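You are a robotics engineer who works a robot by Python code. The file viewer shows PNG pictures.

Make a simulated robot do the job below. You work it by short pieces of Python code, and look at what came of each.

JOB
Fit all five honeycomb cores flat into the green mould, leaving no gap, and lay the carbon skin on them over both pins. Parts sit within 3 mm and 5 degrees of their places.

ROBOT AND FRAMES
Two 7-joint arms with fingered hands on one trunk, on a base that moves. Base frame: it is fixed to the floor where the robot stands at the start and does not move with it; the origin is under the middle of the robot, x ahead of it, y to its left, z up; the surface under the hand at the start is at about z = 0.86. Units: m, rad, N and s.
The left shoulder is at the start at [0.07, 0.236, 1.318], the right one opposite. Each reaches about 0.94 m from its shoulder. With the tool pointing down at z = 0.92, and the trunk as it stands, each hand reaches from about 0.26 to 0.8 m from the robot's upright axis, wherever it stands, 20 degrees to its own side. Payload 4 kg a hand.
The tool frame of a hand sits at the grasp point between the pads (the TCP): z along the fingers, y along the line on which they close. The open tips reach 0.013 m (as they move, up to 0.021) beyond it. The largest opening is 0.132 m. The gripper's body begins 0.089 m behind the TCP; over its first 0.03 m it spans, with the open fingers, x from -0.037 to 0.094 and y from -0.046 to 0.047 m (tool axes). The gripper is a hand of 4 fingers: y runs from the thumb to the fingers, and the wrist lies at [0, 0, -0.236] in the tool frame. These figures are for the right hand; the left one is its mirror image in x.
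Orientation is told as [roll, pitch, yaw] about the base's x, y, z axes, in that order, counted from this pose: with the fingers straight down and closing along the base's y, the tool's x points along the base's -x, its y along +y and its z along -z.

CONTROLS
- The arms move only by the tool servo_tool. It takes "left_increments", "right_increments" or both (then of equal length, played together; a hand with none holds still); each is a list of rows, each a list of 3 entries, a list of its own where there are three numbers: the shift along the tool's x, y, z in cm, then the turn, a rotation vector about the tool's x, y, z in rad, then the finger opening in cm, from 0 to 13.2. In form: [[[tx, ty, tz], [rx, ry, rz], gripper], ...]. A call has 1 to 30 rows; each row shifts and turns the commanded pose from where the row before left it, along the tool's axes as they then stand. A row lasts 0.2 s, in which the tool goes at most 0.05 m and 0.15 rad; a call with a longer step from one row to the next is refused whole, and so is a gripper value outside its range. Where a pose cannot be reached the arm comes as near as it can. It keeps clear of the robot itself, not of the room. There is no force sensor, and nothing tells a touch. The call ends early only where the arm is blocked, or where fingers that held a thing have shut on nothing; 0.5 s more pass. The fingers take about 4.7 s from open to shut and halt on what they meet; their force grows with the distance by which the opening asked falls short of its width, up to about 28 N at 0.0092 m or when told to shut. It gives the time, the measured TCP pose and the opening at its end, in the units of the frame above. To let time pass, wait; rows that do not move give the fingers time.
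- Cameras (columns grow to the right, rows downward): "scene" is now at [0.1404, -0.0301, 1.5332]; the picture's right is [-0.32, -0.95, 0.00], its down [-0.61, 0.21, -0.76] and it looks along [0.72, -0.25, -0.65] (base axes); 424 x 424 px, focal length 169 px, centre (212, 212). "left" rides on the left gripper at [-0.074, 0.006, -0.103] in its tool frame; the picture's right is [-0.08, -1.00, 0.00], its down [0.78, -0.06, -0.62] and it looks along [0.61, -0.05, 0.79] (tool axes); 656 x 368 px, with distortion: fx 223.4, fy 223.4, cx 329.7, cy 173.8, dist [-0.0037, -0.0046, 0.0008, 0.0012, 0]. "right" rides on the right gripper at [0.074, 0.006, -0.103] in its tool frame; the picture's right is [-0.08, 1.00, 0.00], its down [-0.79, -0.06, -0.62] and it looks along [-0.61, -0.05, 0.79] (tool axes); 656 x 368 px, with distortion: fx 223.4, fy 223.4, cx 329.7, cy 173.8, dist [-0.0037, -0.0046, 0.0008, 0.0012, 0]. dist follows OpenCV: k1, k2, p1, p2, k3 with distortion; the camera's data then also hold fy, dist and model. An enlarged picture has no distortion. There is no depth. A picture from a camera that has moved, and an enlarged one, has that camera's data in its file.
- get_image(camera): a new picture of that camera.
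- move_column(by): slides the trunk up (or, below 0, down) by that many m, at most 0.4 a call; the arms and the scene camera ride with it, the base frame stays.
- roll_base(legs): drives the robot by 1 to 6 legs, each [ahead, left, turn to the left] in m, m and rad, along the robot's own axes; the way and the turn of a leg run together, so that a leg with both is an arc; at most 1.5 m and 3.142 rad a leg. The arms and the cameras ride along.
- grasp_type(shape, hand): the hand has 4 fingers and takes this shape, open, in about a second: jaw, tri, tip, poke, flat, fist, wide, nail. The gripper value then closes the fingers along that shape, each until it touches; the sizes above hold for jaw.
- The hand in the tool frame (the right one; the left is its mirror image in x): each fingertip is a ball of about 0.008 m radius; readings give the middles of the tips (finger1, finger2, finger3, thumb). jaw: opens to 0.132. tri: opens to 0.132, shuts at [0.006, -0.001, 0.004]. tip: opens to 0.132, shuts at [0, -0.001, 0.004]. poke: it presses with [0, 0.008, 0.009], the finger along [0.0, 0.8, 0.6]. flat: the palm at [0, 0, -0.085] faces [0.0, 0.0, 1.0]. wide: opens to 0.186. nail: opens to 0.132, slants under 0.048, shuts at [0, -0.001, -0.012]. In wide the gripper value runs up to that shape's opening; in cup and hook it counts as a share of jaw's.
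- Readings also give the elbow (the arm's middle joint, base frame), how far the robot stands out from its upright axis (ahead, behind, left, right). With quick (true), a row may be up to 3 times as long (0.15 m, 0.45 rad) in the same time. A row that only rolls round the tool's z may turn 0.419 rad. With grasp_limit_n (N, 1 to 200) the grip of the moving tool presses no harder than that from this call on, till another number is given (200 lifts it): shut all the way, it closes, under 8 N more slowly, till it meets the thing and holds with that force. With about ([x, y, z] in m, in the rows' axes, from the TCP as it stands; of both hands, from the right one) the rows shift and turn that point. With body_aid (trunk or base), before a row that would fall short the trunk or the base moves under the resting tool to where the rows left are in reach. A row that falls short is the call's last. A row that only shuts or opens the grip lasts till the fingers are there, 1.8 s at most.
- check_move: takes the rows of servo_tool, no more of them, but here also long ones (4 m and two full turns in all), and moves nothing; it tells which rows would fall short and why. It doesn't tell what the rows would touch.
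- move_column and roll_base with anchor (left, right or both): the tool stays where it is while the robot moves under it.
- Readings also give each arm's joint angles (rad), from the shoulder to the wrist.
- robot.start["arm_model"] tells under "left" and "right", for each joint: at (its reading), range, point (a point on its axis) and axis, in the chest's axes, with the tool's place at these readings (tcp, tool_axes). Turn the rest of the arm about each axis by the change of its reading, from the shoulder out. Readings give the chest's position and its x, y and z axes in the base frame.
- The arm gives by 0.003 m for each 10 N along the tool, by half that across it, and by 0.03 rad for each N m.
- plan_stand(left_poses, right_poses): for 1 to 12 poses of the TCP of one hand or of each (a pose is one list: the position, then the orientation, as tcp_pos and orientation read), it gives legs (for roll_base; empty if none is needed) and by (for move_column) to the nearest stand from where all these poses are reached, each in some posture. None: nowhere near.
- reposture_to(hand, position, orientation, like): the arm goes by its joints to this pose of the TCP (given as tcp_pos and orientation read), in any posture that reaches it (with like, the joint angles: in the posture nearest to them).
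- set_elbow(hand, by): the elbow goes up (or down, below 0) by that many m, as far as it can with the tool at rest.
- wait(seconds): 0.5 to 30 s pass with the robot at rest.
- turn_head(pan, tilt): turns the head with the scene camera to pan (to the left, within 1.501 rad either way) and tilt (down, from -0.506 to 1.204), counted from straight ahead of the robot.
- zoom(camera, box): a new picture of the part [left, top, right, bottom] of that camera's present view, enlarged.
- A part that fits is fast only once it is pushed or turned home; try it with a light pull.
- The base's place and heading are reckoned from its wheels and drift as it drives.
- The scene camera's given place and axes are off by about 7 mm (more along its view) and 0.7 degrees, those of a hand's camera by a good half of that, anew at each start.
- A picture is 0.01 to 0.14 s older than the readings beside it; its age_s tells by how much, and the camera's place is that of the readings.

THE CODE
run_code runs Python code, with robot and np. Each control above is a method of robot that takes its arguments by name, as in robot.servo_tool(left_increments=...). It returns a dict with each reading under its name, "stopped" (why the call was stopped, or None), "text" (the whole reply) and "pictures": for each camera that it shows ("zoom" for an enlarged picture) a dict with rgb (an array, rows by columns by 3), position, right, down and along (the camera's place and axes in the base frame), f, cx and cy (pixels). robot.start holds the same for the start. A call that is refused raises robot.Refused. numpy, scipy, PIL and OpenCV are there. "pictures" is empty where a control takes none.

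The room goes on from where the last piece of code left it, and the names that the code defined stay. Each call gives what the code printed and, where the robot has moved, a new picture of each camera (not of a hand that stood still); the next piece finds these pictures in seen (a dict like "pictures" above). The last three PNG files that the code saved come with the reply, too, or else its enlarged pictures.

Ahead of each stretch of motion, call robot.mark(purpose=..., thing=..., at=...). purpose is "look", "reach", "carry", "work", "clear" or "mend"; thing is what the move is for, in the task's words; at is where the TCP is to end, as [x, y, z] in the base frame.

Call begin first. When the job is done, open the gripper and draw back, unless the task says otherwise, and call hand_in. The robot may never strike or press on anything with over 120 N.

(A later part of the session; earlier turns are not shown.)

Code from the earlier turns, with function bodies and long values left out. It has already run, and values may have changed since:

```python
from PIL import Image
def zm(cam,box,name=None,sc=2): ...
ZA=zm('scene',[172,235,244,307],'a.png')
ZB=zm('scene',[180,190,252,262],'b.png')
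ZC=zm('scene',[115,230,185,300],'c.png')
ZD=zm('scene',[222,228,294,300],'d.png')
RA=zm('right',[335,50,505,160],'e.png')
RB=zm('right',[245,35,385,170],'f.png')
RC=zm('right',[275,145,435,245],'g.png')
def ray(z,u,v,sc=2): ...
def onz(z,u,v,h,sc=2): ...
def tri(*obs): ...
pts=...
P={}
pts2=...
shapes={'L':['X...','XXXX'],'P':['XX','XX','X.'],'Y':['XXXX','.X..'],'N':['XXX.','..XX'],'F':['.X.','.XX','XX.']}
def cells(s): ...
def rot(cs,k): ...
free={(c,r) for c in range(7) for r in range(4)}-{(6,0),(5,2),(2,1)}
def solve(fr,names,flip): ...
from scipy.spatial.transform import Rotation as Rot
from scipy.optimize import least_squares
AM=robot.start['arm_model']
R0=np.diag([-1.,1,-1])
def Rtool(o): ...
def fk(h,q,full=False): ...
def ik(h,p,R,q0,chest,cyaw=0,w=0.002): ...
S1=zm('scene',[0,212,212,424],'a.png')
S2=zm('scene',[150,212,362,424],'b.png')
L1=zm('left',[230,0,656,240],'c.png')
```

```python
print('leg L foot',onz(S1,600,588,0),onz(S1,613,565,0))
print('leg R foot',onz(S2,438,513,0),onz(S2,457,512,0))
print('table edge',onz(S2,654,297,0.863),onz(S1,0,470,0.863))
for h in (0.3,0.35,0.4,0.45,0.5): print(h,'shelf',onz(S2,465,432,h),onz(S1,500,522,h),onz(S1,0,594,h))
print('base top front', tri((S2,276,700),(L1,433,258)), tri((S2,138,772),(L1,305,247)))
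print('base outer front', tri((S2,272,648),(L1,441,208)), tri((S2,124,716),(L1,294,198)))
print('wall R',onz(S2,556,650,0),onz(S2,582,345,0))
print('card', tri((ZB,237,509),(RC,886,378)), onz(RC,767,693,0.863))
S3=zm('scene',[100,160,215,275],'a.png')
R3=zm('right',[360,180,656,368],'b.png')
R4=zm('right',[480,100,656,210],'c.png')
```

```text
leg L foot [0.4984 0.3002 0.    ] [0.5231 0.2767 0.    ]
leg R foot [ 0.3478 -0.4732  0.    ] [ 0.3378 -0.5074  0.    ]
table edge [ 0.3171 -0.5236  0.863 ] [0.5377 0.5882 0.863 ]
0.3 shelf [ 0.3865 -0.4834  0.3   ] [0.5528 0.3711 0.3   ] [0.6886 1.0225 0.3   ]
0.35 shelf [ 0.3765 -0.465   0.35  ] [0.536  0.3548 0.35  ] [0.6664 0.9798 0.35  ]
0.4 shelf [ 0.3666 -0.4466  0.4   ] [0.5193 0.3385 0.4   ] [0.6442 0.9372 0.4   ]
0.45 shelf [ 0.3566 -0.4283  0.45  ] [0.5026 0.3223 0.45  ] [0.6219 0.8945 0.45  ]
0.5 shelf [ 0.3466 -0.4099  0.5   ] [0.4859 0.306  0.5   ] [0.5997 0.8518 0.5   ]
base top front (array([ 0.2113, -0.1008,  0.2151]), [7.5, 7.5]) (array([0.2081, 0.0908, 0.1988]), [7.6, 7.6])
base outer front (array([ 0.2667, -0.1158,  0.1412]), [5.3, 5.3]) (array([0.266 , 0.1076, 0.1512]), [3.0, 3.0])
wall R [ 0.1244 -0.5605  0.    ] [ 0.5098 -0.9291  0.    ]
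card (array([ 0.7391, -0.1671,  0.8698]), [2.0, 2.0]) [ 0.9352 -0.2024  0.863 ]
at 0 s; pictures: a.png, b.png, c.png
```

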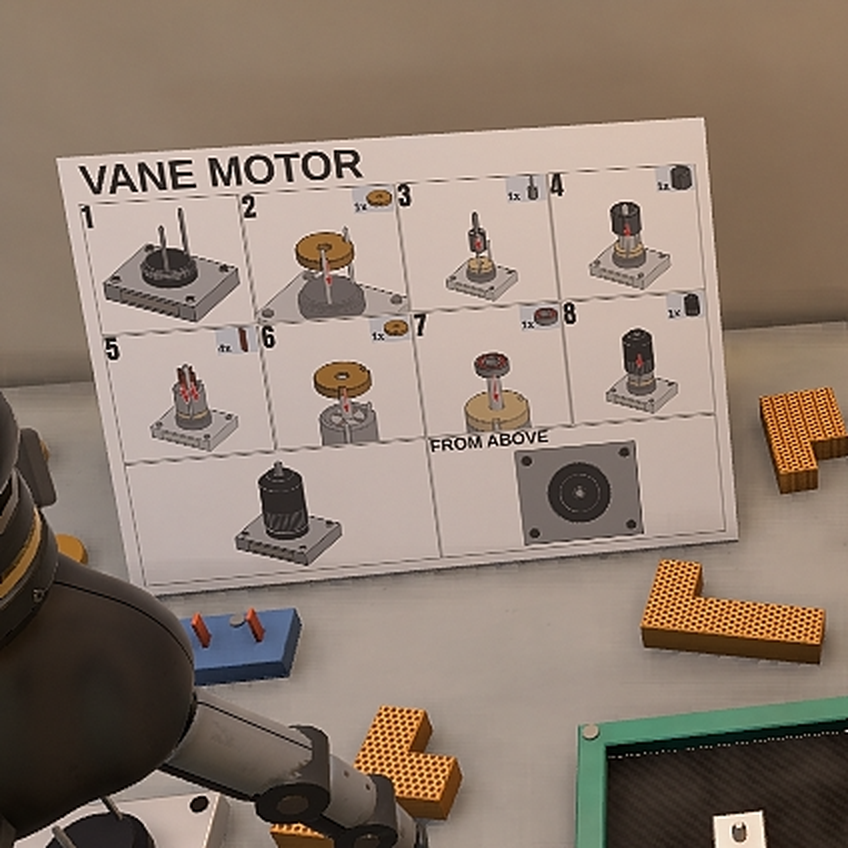

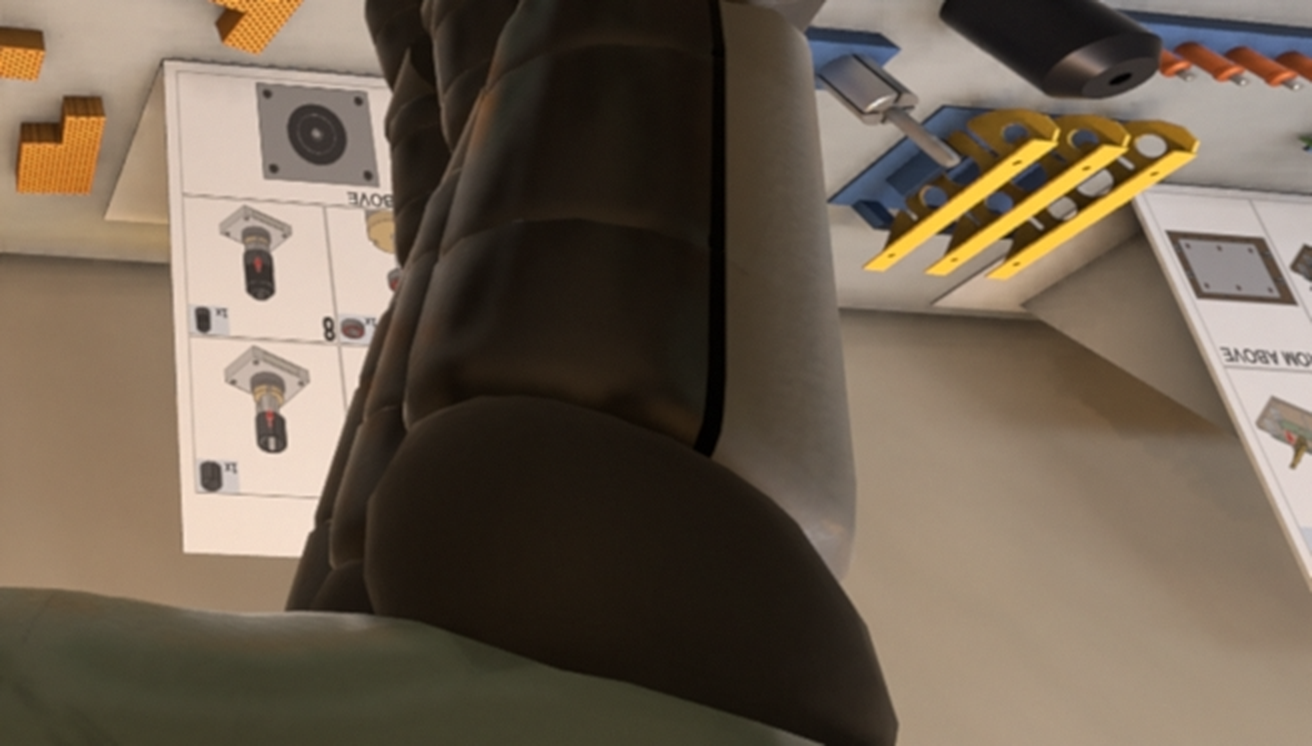

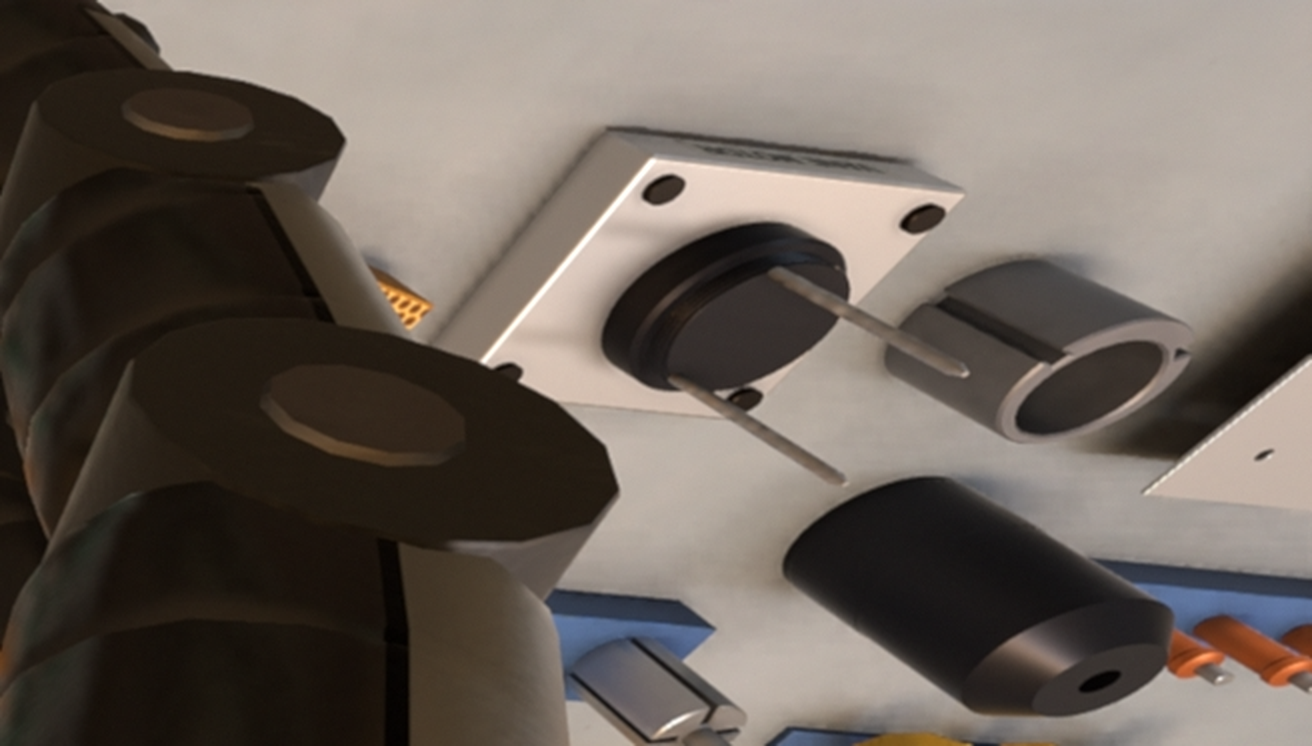

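```python
print('wall from left cam',onz(L1,738,238,0),onz(L1,505,390,0),onz(L1,268,548,0))
print('card top', tri((S3,704,117),(R3,184,552)), 'bottom',tri((S3,738,540),(R3,164,61)), 'left bottom', onz(S3,137,594,0.868))
print('vane pins', onz(R4,770,272,0.9),onz(R4,672,378,0.9), 'plate',onz(ZC,180,454,0.885),onz(ZC,116,690,0.885))
D=np.radians
RP={'Ypick':([0.82,-0.365,0.885],251),'Yplace':([0.48,-0.137,0.90],79),'Npick':([0.712,-0.30,0.885],255),'Nplace':([0.565,-0.06,0.90],259),'Ppick':([0.83,-0.26,0.885],82),'Ppick2':([0.83,-0.26,0.885],262),'Pplace':([0.52,-0.07,0.91],79),'Spick':([0.485,-0.36,0.885],169),'Splace':([0.51,-0.135,0.91],79)}
LP={'Lpick':([0.665,-0.13,0.885],66),'Lplace':([0.548,-0.155,0.90],-101),'Fpick':([0.613,0.088,0.885],67),'Fplace':([0.484,-0.195,0.9],-11)}
qR=np.array(robot.start['right_joint angles']);qL=np.array(robot.start['left_joint angles'])
for bx,by,bh,dz in [(0.15,-0.03,0,0),(0.18,-0.05,0,0),(0.2,-0.05,0,0.05),(0.18,-0.05,-0.187,0)]:
    print('stand',bx,by,bh,dz)
    ch=np.array([bx+0.005,by,1.318+dz])
    for h,PP,q0 in (('right',RP,qR),('left',LP,qL)):
        for k,(p,y) in PP.items():
            q=q0.copy(); q[6]+= -D(y) if h=='right' else D(y)
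            q,e=ik(h,p,Rtool([0,0,D(y)]),q,ch,bh)
            el=Rot.from_euler('z',bh).apply(fk(h,q,True)[2][3])+ch
            print('  ',k,q.round(2),round(e,4),'elbow',el.round(2))
```

```text
wall from left cam [ 0.2371 -0.6842  0.    ] [-0.0789 -0.352   0.    ] [-0.5282  0.109   0.    ]
card top (array([ 0.8799, -0.1958,  1.1297]), [1.5, 1.5]) bottom (array([ 0.7394, -0.167 ,  0.8701]), [2.7, 2.7]) left bottom [0.8222 0.2383 0.868 ]
vane pins [0.5821 0.233  0.9   ] [0.6212 0.226  0.9   ] plate [0.6291 0.1744 0.885 ] [0.5457 0.1914 0.885 ]
stand 0.15 -0.03 0 0
   Ypick [-1.12  2.54  0.32  1.56 -0.3   0.26 -2.97] 0.1145 elbow [ 0.5  -0.45  1.42]
   Yplace [-1.12  2.54  0.63  2.41 -0.63 -0.18  0.13] 0.0622 elbow [ 0.5  -0.45  1.43]
   Npick [-1.12  2.54  0.52  1.89 -0.65 -0.   -2.97] 0.084 elbow [ 0.5  -0.45  1.42]
   Nplace [-1.12  2.54  0.75  2.27 -0.59 -0.07 -2.97] 0.1107 elbow [ 0.5  -0.45  1.43]
   Ppick [-1.12  2.54  0.51  1.65 -0.45  0.19 -0.38] 0.1071 elbow [ 0.5  -0.45  1.42]
   Ppick2 [-1.12  2.54  0.52  1.72 -0.44  0.11 -2.97] 0.1512 elbow [ 0.5  -0.45  1.42]
   Pplace [-1.12  2.54  0.73  2.34 -0.59 -0.1   0.14] 0.0958 elbow [ 0.5  -0.45  1.43]
   Spick [-1.    2.22  0.28  2.3  -0.72 -0.22 -1.9 ] 0.0 elbow [ 0.42 -0.54  1.41]
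   Splace [-1.12  2.54  0.69  2.35 -0.67 -0.12  0.13] 0.0585 elbow [ 0.5  -0.45  1.43]
   Lpick [ 1.7  -0.26 -2.24  1.23 -0.93  0.34 -0.43] 0.0001 elbow [0.55 0.09 1.34]
   Lplace [ 1.84 -0.32 -2.2   1.61 -0.84  0.23 -2.97] 0.0 elbow [0.54 0.07 1.39]
   Fpick [ 1.77  0.36 -2.26  1.88 -0.93  0.01 -0.52] 0.0 elbow [0.55 0.31 1.37]
   Fplace [ 1.68 -0.37 -2.    1.6  -1.1   0.09 -1.37] 0.0 elbow [0.53 0.05 1.34]
stand 0.18 -0.05 0 0
   Ypick [-1.12  2.54  0.39  1.65 -0.43  0.17 -2.97] 0.1034 elbow [ 0.53 -0.47  1.42]
   Yplace [-1.12  2.54  0.63  2.48 -0.59 -0.21  0.16] 0.0749 elbow [ 0.53 -0.47  1.43]
   Npick [-1.12  2.54  0.55  1.96 -0.69 -0.03 -2.97] 0.0724 elbow [ 0.53 -0.47  1.42]
   Nplace [-1.12  2.54  0.74  2.33 -0.56 -0.09 -2.97] 0.1196 elbow [ 0.53 -0.47  1.43]
   Ppick [-1.12  2.54  0.53  1.71 -0.47  0.16 -0.35] 0.0988 elbow [ 0.53 -0.47  1.42]
   Ppick2 [-1.12  2.54  0.57  1.8  -0.51  0.05 -2.97] 0.1404 elbow [ 0.53 -0.47  1.42]
   Pplace [-1.12  2.54  0.74  2.4  -0.57 -0.13  0.17] 0.1075 elbow [ 0.53 -0.47  1.43]
   Spick [-1.04  2.23  0.3   2.39 -0.73 -0.31 -1.82] 0.0 elbow [ 0.46 -0.55  1.41]
   Splace [-1.12  2.54  0.69  2.42 -0.64 -0.16  0.17] 0.0698 elbow [ 0.53 -0.47  1.43]
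   Lpick [ 1.71 -0.17 -2.19  1.41 -0.95  0.24 -0.37] 0.0 elbow [0.59 0.1  1.35]
   Lplace [ 1.75 -0.22 -2.09  1.73 -0.99  0.09 -2.97] 0.0 elbow [0.58 0.08 1.36]
   Fpick [ 1.78  0.44 -2.27  2.   -0.94 -0.06 -0.5 ] 0.0 elbow [0.57 0.31 1.37]
   Fplace [ 1.74 -0.37 -2.04  1.75 -1.03  0.07 -1.24] 0.0 elbow [0.56 0.04 1.36]
stand 0.2 -0.05 0 0.05
   Ypick [-1.12  2.54  0.31  1.72 -0.34  0.12 -2.97] 0.1144 elbow [ 0.55 -0.47  1.47]
   Yplace [-1.12  2.54  0.45  2.47 -0.41 -0.27  0.02] 0.1036 elbow [ 0.55 -0.47  1.47]
   Npick [-1.12  2.54  0.43  2.   -0.54 -0.06 -2.97] 0.0888 elbow [ 0.55 -0.47  1.47]
   Nplace [-1.12  2.54  0.64  2.35 -0.47 -0.14 -2.97] 0.1471 elbow [ 0.55 -0.47  1.48]
   Ppick [-1.12  2.54  0.43  1.78 -0.37  0.1  -0.34] 0.1191 elbow [ 0.55 -0.47  1.47]
   Ppick2 [-1.12  2.54  0.48  1.84 -0.43  0.03 -2.97] 0.1543 elbow [ 0.55 -0.47  1.47]
   Pplace [-1.12  2.54  0.58  2.42 -0.43 -0.18  0.07] 0.1339 elbow [ 0.55 -0.47  1.47]
   Spick [-1.12  2.53  0.01  2.34 -0.26 -0.36 -1.84] 0.0106 elbow [ 0.54 -0.48  1.46]
   Splace [-1.12  2.54  0.5   2.43 -0.45 -0.23  0.04] 0.0965 elbow [ 0.55 -0.47  1.47]
   Lpick [ 1.61 -0.19 -2.23  1.39 -0.92  0.15 -0.37] 0.0 elbow [0.61 0.1  1.36]
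   Lplace [ 1.64 -0.26 -2.15  1.69 -0.97 -0.   -2.97] 0.0 elbow [0.6  0.07 1.37]
   Fpick [ 1.67  0.41 -2.31  1.96 -0.88 -0.16 -0.51] 0.0 elbow [0.6  0.3  1.38]
   Fplace [ 1.54 -0.37 -2.06  1.68 -1.1  -0.08 -1.29] 0.0 elbow [0.58 0.03 1.34]
stand 0.18 -0.05 -0.187 0
   Ypick [-1.12  2.54  0.56  1.74 -0.44  0.1  -2.97] 0.1591 elbow [ 0.44 -0.53  1.42]
   Yplace [-1.12  2.54  0.69  2.45 -0.54 -0.17 -0.02] 0.1068 elbow [ 0.45 -0.52  1.43]
   Npick [-1.12  2.54  0.67  2.   -0.64 -0.04 -2.97] 0.1251 elbow [ 0.45 -0.52  1.43]
   Nplace [-1.12  2.54  0.84  2.36 -0.55 -0.08 -2.97] 0.1679 elbow [ 0.45 -0.52  1.43]
   Ppick [-1.12  2.54  0.64  1.8  -0.42  0.09 -0.45] 0.1622 elbow [ 0.45 -0.52  1.43]
   Ppick2 [-1.12  2.54  0.69  1.87 -0.48  0.04 -2.97] 0.2014 elbow [ 0.45 -0.52  1.43]
   Pplace [-1.12  2.54  0.78  2.41 -0.5  -0.11  0.  ] 0.1467 elbow [ 0.45 -0.52  1.43]
   Spick [-1.12  2.53  0.44  2.28 -0.67 -0.19 -1.78] 0.0 elbow [ 0.44 -0.53  1.42]
   Splace [-1.12  2.54  0.74  2.4  -0.57 -0.13 -0.01] 0.1056 elbow [ 0.45 -0.52  1.43]
   Lpick [ 1.72  0.08 -2.18  1.61 -0.97  0.13 -0.28] 0.0 elbow [0.64 0.11 1.35]
   Lplace [ 1.74 -0.02 -2.09  1.88 -1.02  0.01 -2.86] 0.0 elbow [0.63 0.07 1.36]
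   Fpick [ 1.8   0.69 -2.33  2.14 -0.96 -0.15 -0.45] 0.0 elbow [0.61 0.32 1.36]
   Fplace [ 1.72 -0.19 -2.05  1.88 -1.04 -0.   -1.12] 0.0 elbow [0.61 0.02 1.36]
at 0 s; pictures: none, as the robot has not moved
```

```python
LP.update({'Ypick':([0.82,-0.365,0.885],-109),'Yplace':([0.48,-0.137,0.90],79),'Npick':([0.712,-0.30,0.885],-105),'Nplace':([0.565,-0.06,0.90],-101),'Ppick':([0.83,-0.26,0.885],-98),'Pplace':([0.52,-0.07,0.91],-101),'Spick':([0.485,-0.36,0.885],-11),'Sup':([0.485,-0.36,0.94],-11),'Splace':([0.51,-0.135,0.91],-101)})
wn=np.array([0.720,0.694]); w0=-(wn@np.array([0.2371,-0.6842])); print('wall d0',w0)
for bx,by,bh,dz in [(0.24,-0.1,-0.35,0),(0.26,-0.08,-0.35,0.0),(0.24,-0.07,-0.45,0),(0.28,-0.1,-0.3,0.03)]:
    ch=np.array([bx+0.005,by,1.318+dz]);C=Rot.from_euler('z',bh)
    er=C.apply([0.146,-0.461,0])[:2]+[bx,by]
    print('stand',bx,by,bh,dz,'right elbow to wall',wn@er+w0,'right tcp',C.apply([0.389,-0.286,0])[:2]+[bx,by])
    for k,(p,y) in LP.items():
        q=qL.copy(); q[6]+= D(y)+0.9
        q,e=ik('left',p,Rtool([0,0,D(y)]),q,ch,bh)
        el=C.apply(fk('left',q,True)[2][3])+ch
        print('  ',k,q.round(2),round(e,4),'elbow',el.round(2))
R5=zm('right',[400,10,656,110],'a.png')
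S4=zm('scene',[235,275,325,365],'b.png')
S5=zm('scene',[80,295,170,385],'c.png')
for n,z in (('a',R5),('b',S4),('c',S5)):
    im=Image.fromarray((255*(z['rgb']/255.)**0.55).astype('uint8')); im.resize((im.width*2,im.height*2),Image.LANCZOS).save(n+'.png')
```

```text
wall d0 0.30412279999999997
stand 0.24 -0.1 -0.35 0 right elbow to wall 0.05717397236917357 right tcp [ 0.5073 -0.502 ]
   Lpick [ 1.8   0.36 -2.29  2.05 -0.9  -0.08 -0.06] 0.0 elbow [0.73 0.08 1.38]
   Lplace [ 1.77  0.15 -2.17  2.26 -0.99 -0.19 -2.56] 0.0 elbow [0.72 0.01 1.37]
   Fpick [ 1.87  1.13 -2.5   2.44 -1.01 -0.39 -0.49] 0.0001 elbow [0.65 0.33 1.34]
   Fplace [ 1.75 -0.09 -2.11  2.23 -1.01 -0.17 -0.76] 0.0 elbow [ 0.69 -0.07  1.37]
   Ypick [ 1.77 -0.26 -2.54  1.11 -0.6   0.48 -2.97] 0.0411 elbow [ 0.66 -0.11  1.36]
   Yplace [ 1.72  0.01 -2.14  2.39 -1.05 -0.29  0.84] 0.0 elbow [ 0.71 -0.04  1.35]
   Npick [ 1.83 -0.14 -2.39  1.49 -0.73  0.32 -2.97] 0.0 elbow [ 0.68 -0.08  1.38]
   Nplace [ 1.76  0.46 -2.27  2.43 -1.02 -0.32 -2.73] 0.0 elbow [0.73 0.11 1.36]
   Ppick [ 1.82 -0.06 -2.54  1.3  -0.64  0.43 -2.97] 0.0169 elbow [ 0.7  -0.05  1.38]
   Pplace [ 1.43  0.46 -1.89  2.48 -1.44 -0.36 -2.53] 0.0053 elbow [0.73 0.11 1.26]
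   Spick [ 1.62 -0.37 -2.01  1.61 -1.11  0.03 -1.  ] 0.0001 elbow [ 0.63 -0.15  1.32]
   Sup [ 1.83 -0.37 -1.98  1.71 -1.05  0.17 -0.91] 0.0 elbow [ 0.62 -0.15  1.39]
   Splace [ 1.76  0.11 -2.14  2.38 -1.04 -0.24 -2.41] 0.0 elbow [ 0.72 -0.01  1.37]
stand 0.26 -0.08 -0.35 0.0 right elbow to wall 0.0854539723691736 right tcp [ 0.5273 -0.482 ]
   Lpick [ 1.79  0.29 -2.27  2.05 -0.91 -0.08  0.02] 0.0 elbow [0.75 0.07 1.37]
   Lplace [ 1.76  0.06 -2.15  2.23 -1.   -0.17 -2.49] 0.0 elbow [ 0.73 -0.01  1.37]
   Fpick [ 1.82  1.02 -2.47  2.48 -1.   -0.43 -0.35] 0.0001 elbow [0.69 0.32 1.34]
   Fplace [ 1.76 -0.18 -2.09  2.18 -1.01 -0.15 -0.71] 0.0 elbow [ 0.69 -0.08  1.37]
   Ypick [ 1.76 -0.31 -2.54  1.07 -0.6   0.51 -2.97] 0.0345 elbow [ 0.67 -0.11  1.36]
   Yplace [ 1.72 -0.09 -2.12  2.35 -1.05 -0.26  0.92] 0.0 elbow [ 0.71 -0.05  1.35]
   Npick [ 1.79 -0.16 -2.32  1.46 -0.81  0.3  -2.97] 0.0 elbow [ 0.7  -0.07  1.37]
   Nplace [ 1.74  0.35 -2.23  2.43 -1.03 -0.32 -2.62] 0.0 elbow [0.75 0.09 1.36]
   Ppick [ 1.81 -0.11 -2.54  1.28 -0.64  0.47 -2.97] 0.0071 elbow [ 0.71 -0.05  1.38]
   Pplace [ 1.44  0.33 -1.9   2.48 -1.44 -0.36 -2.4 ] 0.0022 elbow [0.75 0.08 1.27]
   Spick [ 1.36 -0.37 -1.78  1.47 -1.42 -0.18 -1.13] 0.0003 elbow [ 0.64 -0.13  1.25]
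   Sup [ 1.51 -0.37 -1.73  1.56 -1.43 -0.05 -1.05] 0.0004 elbow [ 0.65 -0.13  1.3 ]
   Splace [ 1.76  0.01 -2.12  2.35 -1.04 -0.22 -2.33] 0.0 elbow [ 0.72 -0.02  1.37]
stand 0.24 -0.07 -0.45 0 right elbow to wall 0.046467948294726114 right tcp [ 0.4659 -0.4967]
   Lpick [ 1.8   0.4  -2.3   2.06 -0.91 -0.09  0.01] 0.0 elbow [0.75 0.07 1.37]
   Lplace [ 1.77  0.17 -2.17  2.25 -1.   -0.18 -2.49] 0.0 elbow [ 0.73 -0.01  1.37]
   Fpick [ 1.85  1.16 -2.5   2.48 -1.03 -0.44 -0.38] 0.0001 elbow [0.68 0.33 1.34]
   Fplace [ 1.75 -0.07 -2.11  2.2  -1.01 -0.16 -0.71] 0.0 elbow [ 0.69 -0.08  1.37]
   Ypick [ 1.76 -0.19 -2.54  1.09 -0.62  0.49 -2.97] 0.0369 elbow [ 0.67 -0.11  1.36]
   Yplace [ 1.72  0.02 -2.14  2.37 -1.05 -0.27  0.92] 0.0 elbow [ 0.71 -0.06  1.35]
   Npick [ 1.79 -0.05 -2.34  1.47 -0.8   0.29 -2.97] 0.0 elbow [ 0.7  -0.07  1.37]
   Nplace [ 1.75  0.46 -2.26  2.44 -1.03 -0.33 -2.63] 0.0 elbow [0.75 0.09 1.36]
   Ppick [ 1.81  0.01 -2.54  1.3  -0.66  0.43 -2.97] 0.0109 elbow [ 0.71 -0.05  1.38]
   Pplace [ 1.43  0.44 -1.89  2.48 -1.44 -0.36 -2.42] 0.0046 elbow [0.75 0.08 1.26]
   Spick [ 1.7  -0.37 -2.08  1.59 -1.01  0.11 -0.93] 0.0 elbow [ 0.62 -0.16  1.34]
   Sup [ 1.88 -0.36 -2.04  1.68 -0.97  0.23 -0.84] 0.0 elbow [ 0.62 -0.15  1.4 ]
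   Splace [ 1.76  0.12 -2.14  2.36 -1.04 -0.23 -2.33] 0.0 elbow [ 0.72 -0.02  1.37]
stand 0.28 -0.1 -0.3 0.03 right elbow to wall 0.10307079101018674 right tcp [ 0.5671 -0.4882]
   Lpick [ 1.72  0.24 -2.3   2.05 -0.88 -0.16  0.  ] 0.0 elbow [0.76 0.06 1.38]
   Lplace [ 1.68 -0.   -2.2   2.22 -0.99 -0.27 -2.5 ] 0.0 elbow [ 0.74 -0.02  1.37]
   Fpick [ 1.73  0.99 -2.53  2.44 -0.9  -0.52 -0.45] 0.0001 elbow [0.7  0.31 1.36]
   Fplace [ 1.67 -0.25 -2.14  2.17 -1.01 -0.24 -0.71] 0.0 elbow [ 0.7  -0.1   1.37]
   Ypick [ 1.72 -0.35 -2.54  1.1  -0.6   0.45 -2.97] 0.0335 elbow [ 0.69 -0.12  1.37]
   Yplace [ 1.63 -0.16 -2.18  2.33 -1.06 -0.37  0.91] 0.0 elbow [ 0.72 -0.07  1.35]
   Npick [ 1.73 -0.2  -2.33  1.48 -0.8   0.23 -2.97] 0.0 elbow [ 0.71 -0.08  1.38]
   Nplace [ 1.65  0.3  -2.28  2.41 -1.01 -0.43 -2.65] 0.0 elbow [0.77 0.08 1.36]
   Ppick [ 1.76 -0.14 -2.54  1.3  -0.63  0.4  -2.97] 0.0068 elbow [ 0.72 -0.06  1.39]
   Pplace [ 1.63  0.13 -2.24  2.48 -1.08 -0.46 -2.4 ] 0.0 elbow [0.76 0.02 1.35]
   Spick [ 1.22 -0.37 -1.79  1.49 -1.44 -0.31 -1.16] 0.0039 elbow [ 0.65 -0.13  1.24]
   Sup [ 1.39 -0.37 -1.75  1.61 -1.44 -0.17 -1.05] 0.0062 elbow [ 0.67 -0.13  1.29]
   Splace [ 1.67 -0.05 -2.17  2.34 -1.04 -0.33 -2.34] 0.0 elbow [ 0.74 -0.04  1.37]
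at 0 s; pictures: a.png, b.png, c.png
```

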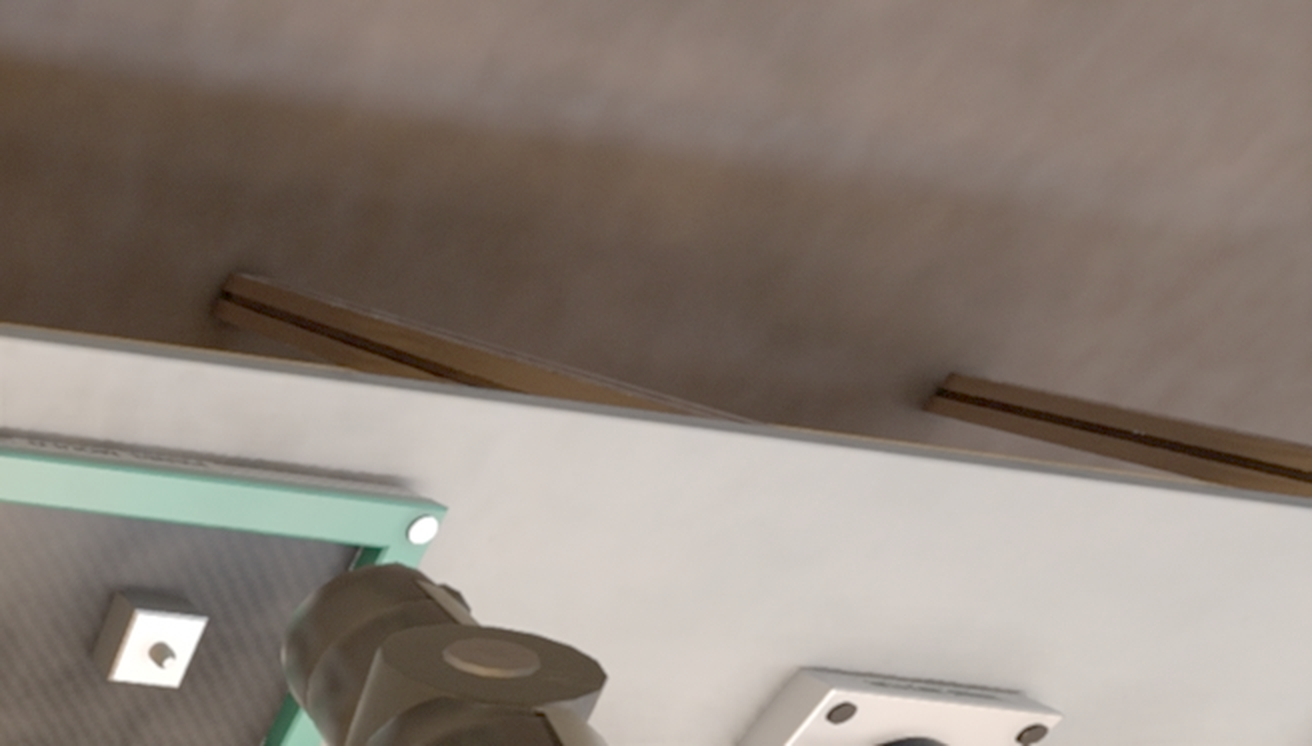

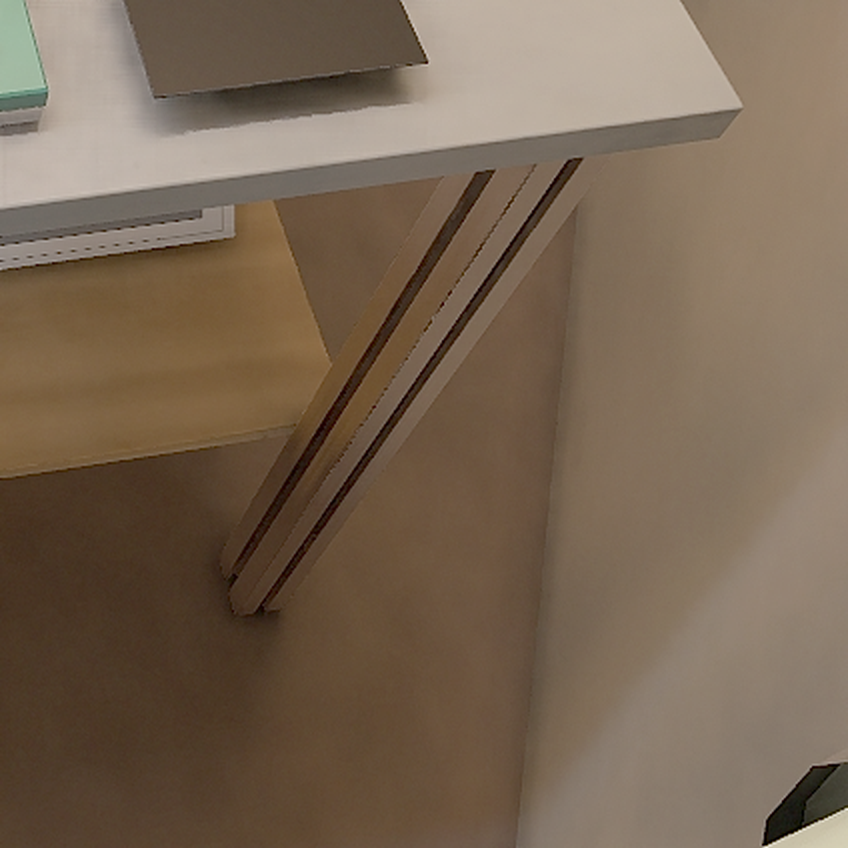

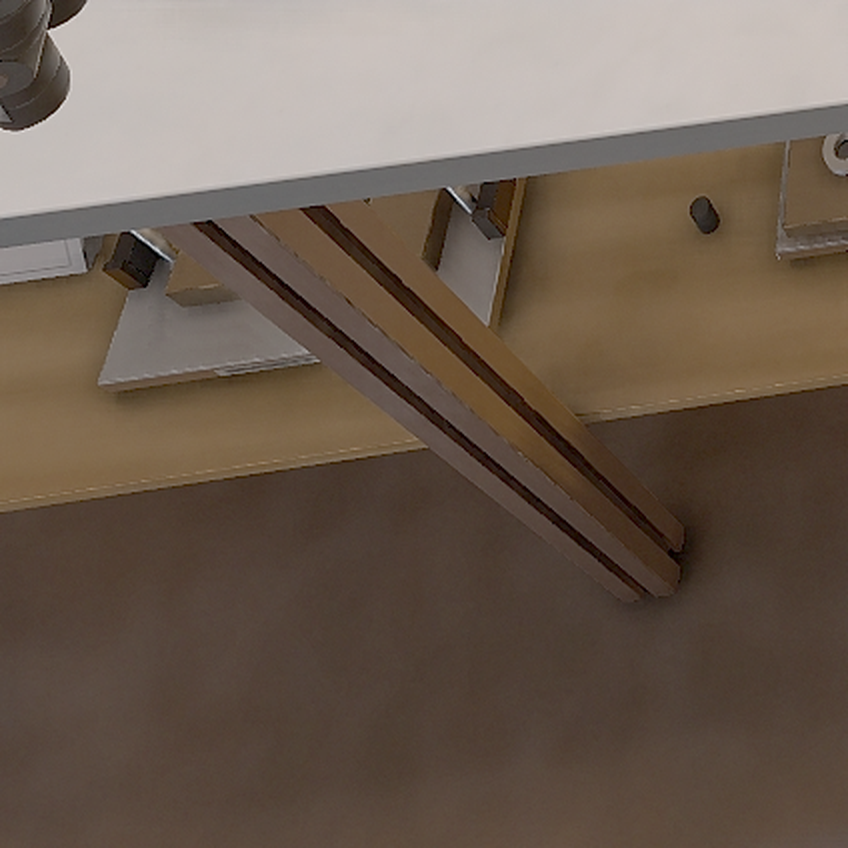

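```python
for h in (0.2,0.25,0.3,0.35,0.4):
    tv=np.array([np.cos(D(-11)),np.sin(D(-11)),0]); print(h, tv@onz(R5,150,341,h), tv@onz(S5,700,402,h))
RP={'Ppick':([0.83,-0.26,0.885],82),'Pplace':([0.52,-0.07,0.90],79),'Lpick':([0.665,-0.13,0.885],66),'Lplace':([0.548,-0.155,0.90],259),'Fpick':([0.613,0.088,0.885],247),'Fplace':([0.484,-0.195,0.9],169),'Ypick':([0.82,-0.365,0.885],251),'Yplace':([0.47,-0.137,0.90],79),'Yup':([0.47,-0.137,0.96],79),'Npick':([0.712,-0.30,0.885],255),'Nplace':([0.565,-0.06,0.90],259),'Spick':([0.485,-0.36,0.885],169),'Sup':([0.485,-0.36,0.96],169),'Splace':([0.51,-0.135,0.91],79)}
qn=np.array([1.8,0.4,-2.2,2.0,-0.95,0,0])
for bx,by,bh,dz in [(0.12,-0.03,0.25,0),(0.12,0.0,0.2,0.0),(0.14,0.0,0.2,0.06)]:
    ch=np.array([bx+0.005,by,1.318+dz]);C=Rot.from_euler('z',bh)
    print('stand',bx,by,bh,dz,'left tcp',C.apply([0.395,0.114,0])[:2]+[bx,by])
    for k,(p,y) in RP.items():
        q=qn.copy(); q[6]=2.6-D(y)
        q,e=ik('right',p,Rtool([0,0,D(y)]),q,ch,bh)
        el=C.apply(fk('right',q,True)[2][3])+ch
        print('  ',k,q.round(2),round(e,4),'elbow',el.round(2),'wall',round(wn@el[:2]+w0,3))
    q=qn.copy();q[6]=0.5
    q1,e=ik('right',[0.66,-0.33,1.06],Rtool([0,0,D(60)]),q,ch,bh);print(q1,e)
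    for t in np.linspace(0,1,9):
        p,R,pts=fk('right',qR+(q1-qR)*t,True);el=C.apply(pts[3])+ch
        print('     ',t,(C.apply(p)+ch).round(2),el.round(2),round(wn@el[:2]+w0,3),R[2,2].round(2))
```

```text
0.2 0.4838771025634476 0.499695904084475
0.25 0.47842266697849894 0.4863396148267647
0.3 0.47296823139355026 0.47298332556905437
0.35 0.46751379580860164 0.459627036311344
0.4 0.462059360223653 0.4462707470536336
stand 0.12 -0.03 0.25 0 left tcp [0.4745 0.1782]
   Ppick [ 1.75  0.56 -2.54  1.11 -0.81  0.49 -0.5 ] 0.0001 elbow [ 0.58 -0.33  1.35] wall 0.497
   Pplace [ 1.86  0.42 -2.33  2.19 -0.9  -0.12  0.5 ] 0.0 elbow [ 0.59 -0.28  1.39] wall 0.533
   Lpick [ 1.91  0.51 -2.52  1.81 -0.75  0.12  0.31] 0.0 elbow [ 0.58 -0.31  1.4 ] wall 0.504
   Lplace [ 1.93  0.68 -2.46  2.22 -0.88 -0.14 -2.9 ] 0.0 elbow [ 0.56 -0.37  1.4 ] wall 0.452
   Fpick [ 1.8  -0.   -2.32  1.57 -0.82  0.23 -2.49] 0.0 elbow [ 0.57 -0.13  1.38] wall 0.625
   Fplace [ 1.91  0.83 -2.49  2.43 -0.94 -0.31 -1.32] 0.0001 elbow [ 0.54 -0.42  1.38] wall 0.405
   Ypick [ 1.83  0.71 -2.54  1.44 -0.89  0.03 -2.97] 0.1102 elbow [ 0.56 -0.38  1.36] wall 0.447
   Yplace [ 1.85  0.6  -2.39  2.41 -0.93 -0.3   0.49] 0.0 elbow [ 0.58 -0.34  1.38] wall 0.483
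   Yup [ 1.58  0.81 -1.79  2.48 -1.44 -0.14  0.53] 0.0052 elbow [ 0.56 -0.4   1.31] wall 0.429
   Npick [ 1.91  0.74 -2.54  1.81 -0.96 -0.07 -2.97] 0.0733 elbow [ 0.56 -0.39  1.38] wall 0.434
   Nplace [ 1.87  0.4  -2.35  2.06 -0.87 -0.03 -2.74] 0.0 elbow [ 0.59 -0.27  1.4 ] wall 0.536
   Spick [ 1.7   1.64 -2.19  2.32 -1.2  -0.33 -2.08] 0.0001 elbow [ 0.34 -0.58  1.3 ] wall 0.146
   Sup [ 2.27  1.55 -2.54  2.4  -1.44 -0.18 -1.86] 0.027 elbow [ 0.37 -0.57  1.32] wall 0.176
   Splace [ 1.91  0.63 -2.39  2.33 -0.92 -0.19  0.39] 0.0 elbow [ 0.57 -0.35  1.39] wall 0.47
[ 2.3071  1.1954 -2.3204  1.9391 -1.4361  0.2165 -0.1365] 3.4951327915435925e-05
      0.0 [ 0.57 -0.22  1.21] [ 0.38 -0.44  1.57] 0.267 -1.0
      0.125 [ 0.59 -0.3   1.22] [ 0.32 -0.5   1.54] 0.183 -0.99
      0.25 [ 0.6  -0.35  1.2 ] [ 0.28 -0.55  1.48] 0.127 -0.96
      0.375 [ 0.6  -0.36  1.15] [ 0.28 -0.57  1.42] 0.104 -0.92
      0.5 [ 0.6  -0.34  1.11] [ 0.3  -0.58  1.36] 0.114 -0.89
      0.625 [ 0.61 -0.3   1.07] [ 0.34 -0.58  1.33] 0.149 -0.89
      0.75 [ 0.62 -0.28  1.05] [ 0.39 -0.56  1.32] 0.196 -0.92
      0.875 [ 0.64 -0.28  1.04] [ 0.43 -0.54  1.35] 0.24 -0.97
      1.0 [ 0.66 -0.33  1.06] [ 0.45 -0.52  1.4 ] 0.268 -1.0
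stand 0.12 0.0 0.2 0.0 left tcp [0.4845 0.1902]
   Ppick [ 1.72  0.52 -2.54  1.03 -0.81  0.53 -0.56] 0.0001 elbow [ 0.57 -0.31  1.34] wall 0.503
   Pplace [ 1.87  0.45 -2.35  2.2  -0.89 -0.13  0.42] 0.0 elbow [ 0.57 -0.28  1.39] wall 0.52
   Lpick [ 1.91  0.5  -2.54  1.8  -0.74  0.14  0.25] 0.0 elbow [ 0.56 -0.3   1.4 ] wall 0.499
   Lplace [ 1.98  0.66 -2.54  2.21 -0.82 -0.12 -2.97] 0.0008 elbow [ 0.54 -0.36  1.41] wall 0.447
   Fpick [ 1.81  0.01 -2.33  1.6  -0.81  0.22 -2.53] 0.0 elbow [ 0.57 -0.13  1.38] wall 0.624
   Fplace [ 1.94  0.88 -2.52  2.41 -0.93 -0.29 -1.43] 0.0001 elbow [ 0.51 -0.42  1.38] wall 0.38
   Ypick [ 1.81  0.68 -2.54  1.4  -0.88  0.04 -2.97] 0.1197 elbow [ 0.55 -0.36  1.36] wall 0.451
   Yplace [ 1.87  0.65 -2.42  2.41 -0.93 -0.29  0.38] 0.0 elbow [ 0.55 -0.35  1.38] wall 0.46
   Yup [ 1.58  0.87 -1.79  2.48 -1.44 -0.14  0.43] 0.0047 elbow [ 0.53 -0.41  1.32] wall 0.402
   Npick [ 1.9   0.71 -2.54  1.78 -0.96 -0.08 -2.97] 0.0835 elbow [ 0.54 -0.37  1.38] wall 0.438
   Nplace [ 1.88  0.42 -2.36  2.06 -0.86 -0.03 -2.81] 0.0 elbow [ 0.57 -0.27  1.4 ] wall 0.526
   Spick [ 1.71  1.64 -2.18  2.25 -1.21 -0.29 -2.18] 0.0001 elbow [ 0.31 -0.56  1.3 ] wall 0.142
   Sup [ 2.29  1.56 -2.54  2.32 -1.44 -0.15 -1.99] 0.027 elbow [ 0.34 -0.55  1.31] wall 0.167
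   Splace [ 1.92  0.66 -2.42  2.32 -0.92 -0.18  0.3 ] 0.0 elbow [ 0.55 -0.35  1.4 ] wall 0.452
[ 2.2672  1.1695 -2.2955  1.8715 -1.4311  0.2236 -0.2251] 3.377914370678723e-05
      0.0 [ 0.56 -0.21  1.21] [ 0.35 -0.42  1.57] 0.265 -1.0
      0.125 [ 0.58 -0.29  1.22] [ 0.29 -0.48  1.54] 0.182 -0.99
      0.25 [ 0.58 -0.34  1.2 ] [ 0.26 -0.52  1.48] 0.125 -0.96
      0.375 [ 0.59 -0.36  1.16] [ 0.25 -0.55  1.42] 0.103 -0.92
      0.5 [ 0.6  -0.34  1.11] [ 0.28 -0.56  1.36] 0.113 -0.89
      0.625 [ 0.61 -0.3   1.07] [ 0.32 -0.56  1.33] 0.148 -0.88
      0.75 [ 0.62 -0.28  1.05] [ 0.37 -0.54  1.32] 0.195 -0.92
      0.875 [ 0.64 -0.28  1.04] [ 0.41 -0.52  1.35] 0.24 -0.97
      1.0 [ 0.66 -0.33  1.06] [ 0.43 -0.49  1.4 ] 0.27 -1.0
stand 0.14 0.0 0.2 0.06 left tcp [0.5045 0.1902]
   Ppick [ 1.61  0.52 -2.54  1.04 -0.72  0.46 -0.52] 0.0001 elbow [ 0.59 -0.31  1.37] wall 0.517
   Pplace [ 1.73  0.38 -2.42  2.14 -0.8  -0.26  0.41] 0.0 elbow [ 0.6  -0.26  1.41] wall 0.558
   Lpick [ 1.77  0.49 -2.54  1.76 -0.69  0.03  0.24] 0.0 elbow [ 0.59 -0.3   1.42] wall 0.525
   Lplace [ 1.79  0.62 -2.54  2.16 -0.77 -0.26 -2.97] 0.0039 elbow [ 0.58 -0.34  1.42] wall 0.484
   Fpick [ 1.69 -0.04 -2.38  1.55 -0.76  0.13 -2.52] 0.0 elbow [ 0.59 -0.11  1.4 ] wall 0.649
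   Fplace [ 1.73  0.84 -2.54  2.33 -0.82 -0.44 -1.49] 0.0001 elbow [ 0.55 -0.41  1.39] wall 0.415
   Ypick [ 1.68  0.65 -2.54  1.34 -0.8   0.01 -2.97] 0.1153 elbow [ 0.58 -0.35  1.39] wall 0.475
   Yplace [ 1.71  0.56 -2.5   2.33 -0.8  -0.44  0.35] 0.0001 elbow [ 0.59 -0.32  1.4 ] wall 0.504
   Yup [ 1.84  0.63 -2.41  2.46 -0.94 -0.34  0.44] 0.0 elbow [ 0.58 -0.34  1.44] wall 0.481
   Npick [ 1.76  0.67 -2.54  1.73 -0.89 -0.14 -2.97] 0.0817 elbow [ 0.57 -0.36  1.41] wall 0.468
   Nplace [ 1.75  0.36 -2.43  2.01 -0.77 -0.14 -2.81] 0.0 elbow [ 0.6  -0.25  1.42] wall 0.562
   Spick [ 1.64  1.57 -2.37  2.18 -0.94 -0.39 -2.26] 0.0001 elbow [ 0.35 -0.55  1.36] wall 0.172
   Sup [ 1.68  1.7  -2.1   2.33 -1.27 -0.3  -2.16] 0.0001 elbow [ 0.31 -0.56  1.36] wall 0.137
   Splace [ 1.78  0.59 -2.49  2.26 -0.8  -0.33  0.28] 0.0 elbow [ 0.58 -0.33  1.42] wall 0.496
[ 2.1629  1.2214 -2.3299  1.9376 -1.322   0.1124 -0.192 ] 3.5210854535875644e-05
      0.0 [ 0.58 -0.21  1.27] [ 0.37 -0.42  1.63] 0.279 -1.0
      0.125 [ 0.6  -0.29  1.27] [ 0.32 -0.48  1.6 ] 0.199 -0.99
      0.25 [ 0.6  -0.34  1.25] [ 0.28 -0.52  1.55] 0.143 -0.96
      0.375 [ 0.61 -0.36  1.2 ] [ 0.27 -0.55  1.48] 0.118 -0.93
      0.5 [ 0.61 -0.34  1.15] [ 0.29 -0.56  1.43] 0.123 -0.91
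      0.625 [ 0.62 -0.31  1.1 ] [ 0.33 -0.56  1.39] 0.153 -0.9
      0.75 [ 0.63 -0.28  1.07] [ 0.38 -0.54  1.38] 0.197 -0.93
      0.875 [ 0.64 -0.29  1.05] [ 0.42 -0.53  1.4 ] 0.242 -0.97
      1.0 [ 0.66 -0.33  1.06] [ 0.45 -0.5   1.44] 0.276 -1.0
at 0 s; pictures: none, as the robot has not moved
```

```python
RP={'Ppick':([0.83,-0.26,0.885],82),'Pplace':([0.52,-0.07,0.90],79),'Lpick':([0.665,-0.13,0.885],66),'Lplace':([0.548,-0.155,0.90],79),'Fpick':([0.613,0.088,0.885],67),'Fplace':([0.484,-0.195,0.9],79),'Ypick':([0.82,-0.365,0.885],71),'Yplace':([0.47,-0.137,0.90],79),'Yup':([0.47,-0.137,0.96],79),'Npick':([0.712,-0.30,0.885],75),'Nplace':([0.565,-0.06,0.90],79),'Spick':([0.485,-0.36,0.885],79),'Sup':([0.485,-0.36,0.96],79),'Splace':([0.51,-0.135,0.91],79)}
for bx,by,bh,dz in [(0.12,0.0,0.0,-0.25),(0.12,0.05,0.0,-0.3),(0.1,0.03,0.15,-0.3)]:
    ch=np.array([bx+0.005,by,1.318+dz]);C=Rot.from_euler('z',bh)
    print('stand',bx,by,bh,dz,'left tcp',C.apply([0.395,0.114,0])[:2]+[bx,by])
    for k,(p,y) in RP.items():
        q=qR.copy(); q[6]=1.8-D(y)
        q,e=ik('right',p,Rtool([0,0,D(y)]),q,ch,bh)
        el=C.apply(fk('right',q,True)[2][3])+ch
        print('  ',k,y,q.round(2),round(e,4),'elbow',el.round(2),'wall',round(wn@el[:2]+w0,3))
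```

```text
stand 0.12 0.0 0.0 -0.25 left tcp [0.515 0.114]
   Ppick 82 [-1.12  2.54  1.12  1.27 -1.26  0.37 -0.74] 0.0557 elbow [ 0.47 -0.41  1.19] wall 0.358
   Pplace 79 [-1.11  2.54  1.54  2.23 -1.39  0.42  0.3 ] 0.0285 elbow [ 0.46 -0.41  1.2 ] wall 0.356
   Lpick 66 [-1.12  2.54  1.34  1.8  -1.39  0.35  0.05] 0.0289 elbow [ 0.47 -0.41  1.19] wall 0.358
   Lplace 79 [-0.79  2.54  1.1   2.17 -1.22  0.52  0.12] 0.0001 elbow [ 0.41 -0.41  1.27] wall 0.319
   Fpick 67 [-1.12  2.54  1.35  2.09 -0.91  0.24  0.45] 0.129 elbow [ 0.47 -0.41  1.19] wall 0.358
   Fplace 79 [-0.39  2.54  0.71  2.43 -0.88  0.58  0.23] 0.0 elbow [ 0.32 -0.42  1.34] wall 0.249
   Ypick 71 [-1.12  2.54  1.02  1.04 -1.36  0.43 -0.82] 0.035 elbow [ 0.47 -0.41  1.19] wall 0.357
   Yplace 79 [-0.68  2.54  1.13  2.42 -1.09  0.56  0.41] 0.0001 elbow [ 0.39 -0.41  1.3 ] wall 0.301
   Yup 79 [-0.5   2.54  1.12  2.35 -1.09  0.75  0.36] 0.0001 elbow [ 0.35 -0.41  1.33] wall 0.271
   Npick 75 [-0.94  2.54  0.88  1.48 -1.33  0.54 -0.55] 0.0002 elbow [ 0.44 -0.41  1.23] wall 0.338
   Nplace 79 [-1.12  2.54  1.5   2.11 -1.36  0.38  0.19] 0.0394 elbow [ 0.47 -0.41  1.2 ] wall 0.357
   Spick 79 [-0.11  2.22  0.22  2.35 -1.13  0.5  -0.38] 0.0 elbow [ 0.25 -0.51  1.28] wall 0.129
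   Sup 79 [ 0.02  2.31  0.26  2.27 -1.21  0.72 -0.45] 0.0 elbow [ 0.22 -0.48  1.31] wall 0.123
   Splace 79 [-0.8   2.54  1.22  2.27 -1.24  0.55  0.26] 0.0001 elbow [ 0.41 -0.41  1.27] wall 0.319
stand 0.12 0.05 0.0 -0.3 left tcp [0.515 0.164]
   Ppick 82 [-1.12  2.54  1.21  1.1  -1.44  0.35 -0.94] 0.0505 elbow [ 0.47 -0.36  1.14] wall 0.392
   Pplace 79 [-0.89  2.54  1.43  2.18 -1.44  0.6   0.2 ] 0.0047 elbow [ 0.43 -0.36  1.21] wall 0.365
   Lpick 66 [-0.95  2.54  1.21  1.73 -1.44  0.49 -0.07] 0.0157 elbow [ 0.44 -0.36  1.19] wall 0.375
   Lplace 79 [-0.45  2.54  0.79  2.16 -1.07  0.7  -0.01] 0.0 elbow [ 0.34 -0.36  1.28] wall 0.297
   Fpick 67 [-1.12  2.54  1.5   2.03 -1.14  0.35  0.4 ] 0.0996 elbow [ 0.47 -0.36  1.15] wall 0.392
   Fplace 79 [-0.19  2.43  0.61  2.38 -1.01  0.73  0.01] 0.0 elbow [ 0.27 -0.4   1.28] wall 0.222
   Ypick 71 [-1.06  2.54  0.98  0.91 -1.44  0.47 -0.99] 0.0392 elbow [ 0.46 -0.36  1.15] wall 0.386
   Yplace 79 [-0.26  2.53  0.77  2.41 -0.9   0.75  0.25] 0.0 elbow [ 0.29 -0.37  1.3 ] wall 0.257
   Yup 79 [-0.15  2.54  0.8   2.32 -0.98  0.93  0.16] 0.0 elbow [ 0.26 -0.36  1.31] wall 0.237
   Npick 75 [-0.82  2.54  0.77  1.37 -1.39  0.64 -0.73] 0.0002 elbow [ 0.42 -0.36  1.21] wall 0.357
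   Nplace 79 [-0.94  2.54  1.42  2.05 -1.44  0.54  0.09] 0.0176 elbow [ 0.44 -0.36  1.19] wall 0.372
   Spick 79 [ 0.07  2.29  0.06  2.22 -1.18  0.64 -0.6 ] 0.0 elbow [ 0.21 -0.44  1.25] wall 0.144
   Sup 79 [ 0.14  2.43  0.1   2.11 -1.24  0.84 -0.71] 0.0 elbow [ 0.19 -0.41  1.29] wall 0.154
   Splace 79 [-0.38  2.54  0.83  2.27 -1.03  0.75  0.13] 0.0 elbow [ 0.32 -0.36  1.29] wall 0.283
stand 0.1 0.03 0.15 -0.3 left tcp [0.4735 0.2017]
   Ppick 82 [-1.02  2.54  0.94  1.01 -1.44  0.51 -0.96] 0.0299 elbow [ 0.49 -0.33  1.16] wall 0.433
   Pplace 79 [-0.55  2.54  1.01  2.22 -1.14  0.69  0.31] 0.0001 elbow [ 0.4  -0.34  1.27] wall 0.357
   Lpick 66 [-0.79  2.54  0.94  1.73 -1.35  0.6  -0.02] 0.0001 elbow [ 0.45 -0.33  1.22] wall 0.4
   Lplace 79 [-0.3   2.51  0.58  2.21 -1.    0.72  0.06] 0.0 elbow [ 0.34 -0.36  1.29] wall 0.298
   Fpick 67 [-1.12  2.54  1.5   1.94 -1.28  0.36  0.42] 0.0751 elbow [ 0.5  -0.32  1.15] wall 0.443
   Fplace 79 [-0.09  2.34  0.53  2.42 -1.1   0.73  0.05] 0.0 elbow [ 0.29 -0.42  1.27] wall 0.222
   Ypick 71 [-0.99  2.54  0.69  0.81 -1.44  0.68 -1.02] 0.0208 elbow [ 0.49 -0.33  1.16] wall 0.428
   Yplace 79 [-0.19  2.44  0.69  2.45 -0.97  0.75  0.3 ] 0.0 elbow [ 0.31 -0.39  1.29] wall 0.26
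   Yup 79 [-0.08  2.47  0.72  2.35 -1.04  0.94  0.21] 0.0 elbow [ 0.28 -0.38  1.3 ] wall 0.24
   Npick 75 [-0.58  2.54  0.34  1.53 -1.09  0.78 -0.54] 0.0001 elbow [ 0.42 -0.35  1.25] wall 0.36
   Nplace 79 [-0.79  2.54  1.21  2.04 -1.39  0.61  0.14] 0.0002 elbow [ 0.45 -0.33  1.22] wall 0.4
   Spick 79 [ 0.28  2.34 -0.19  2.28 -1.15  0.65 -0.57] 0.0 elbow [ 0.21 -0.45  1.26] wall 0.142
   Sup 79 [ 0.31  2.44 -0.08  2.16 -1.28  0.84 -0.69] 0.0 elbow [ 0.19 -0.42  1.28] wall 0.146
   Splace 79 [-0.24  2.5   0.66  2.31 -0.99  0.76  0.19] 0.0 elbow [ 0.33 -0.37  1.29] wall 0.284
at 0 s; pictures: none, as the robot has not moved
```

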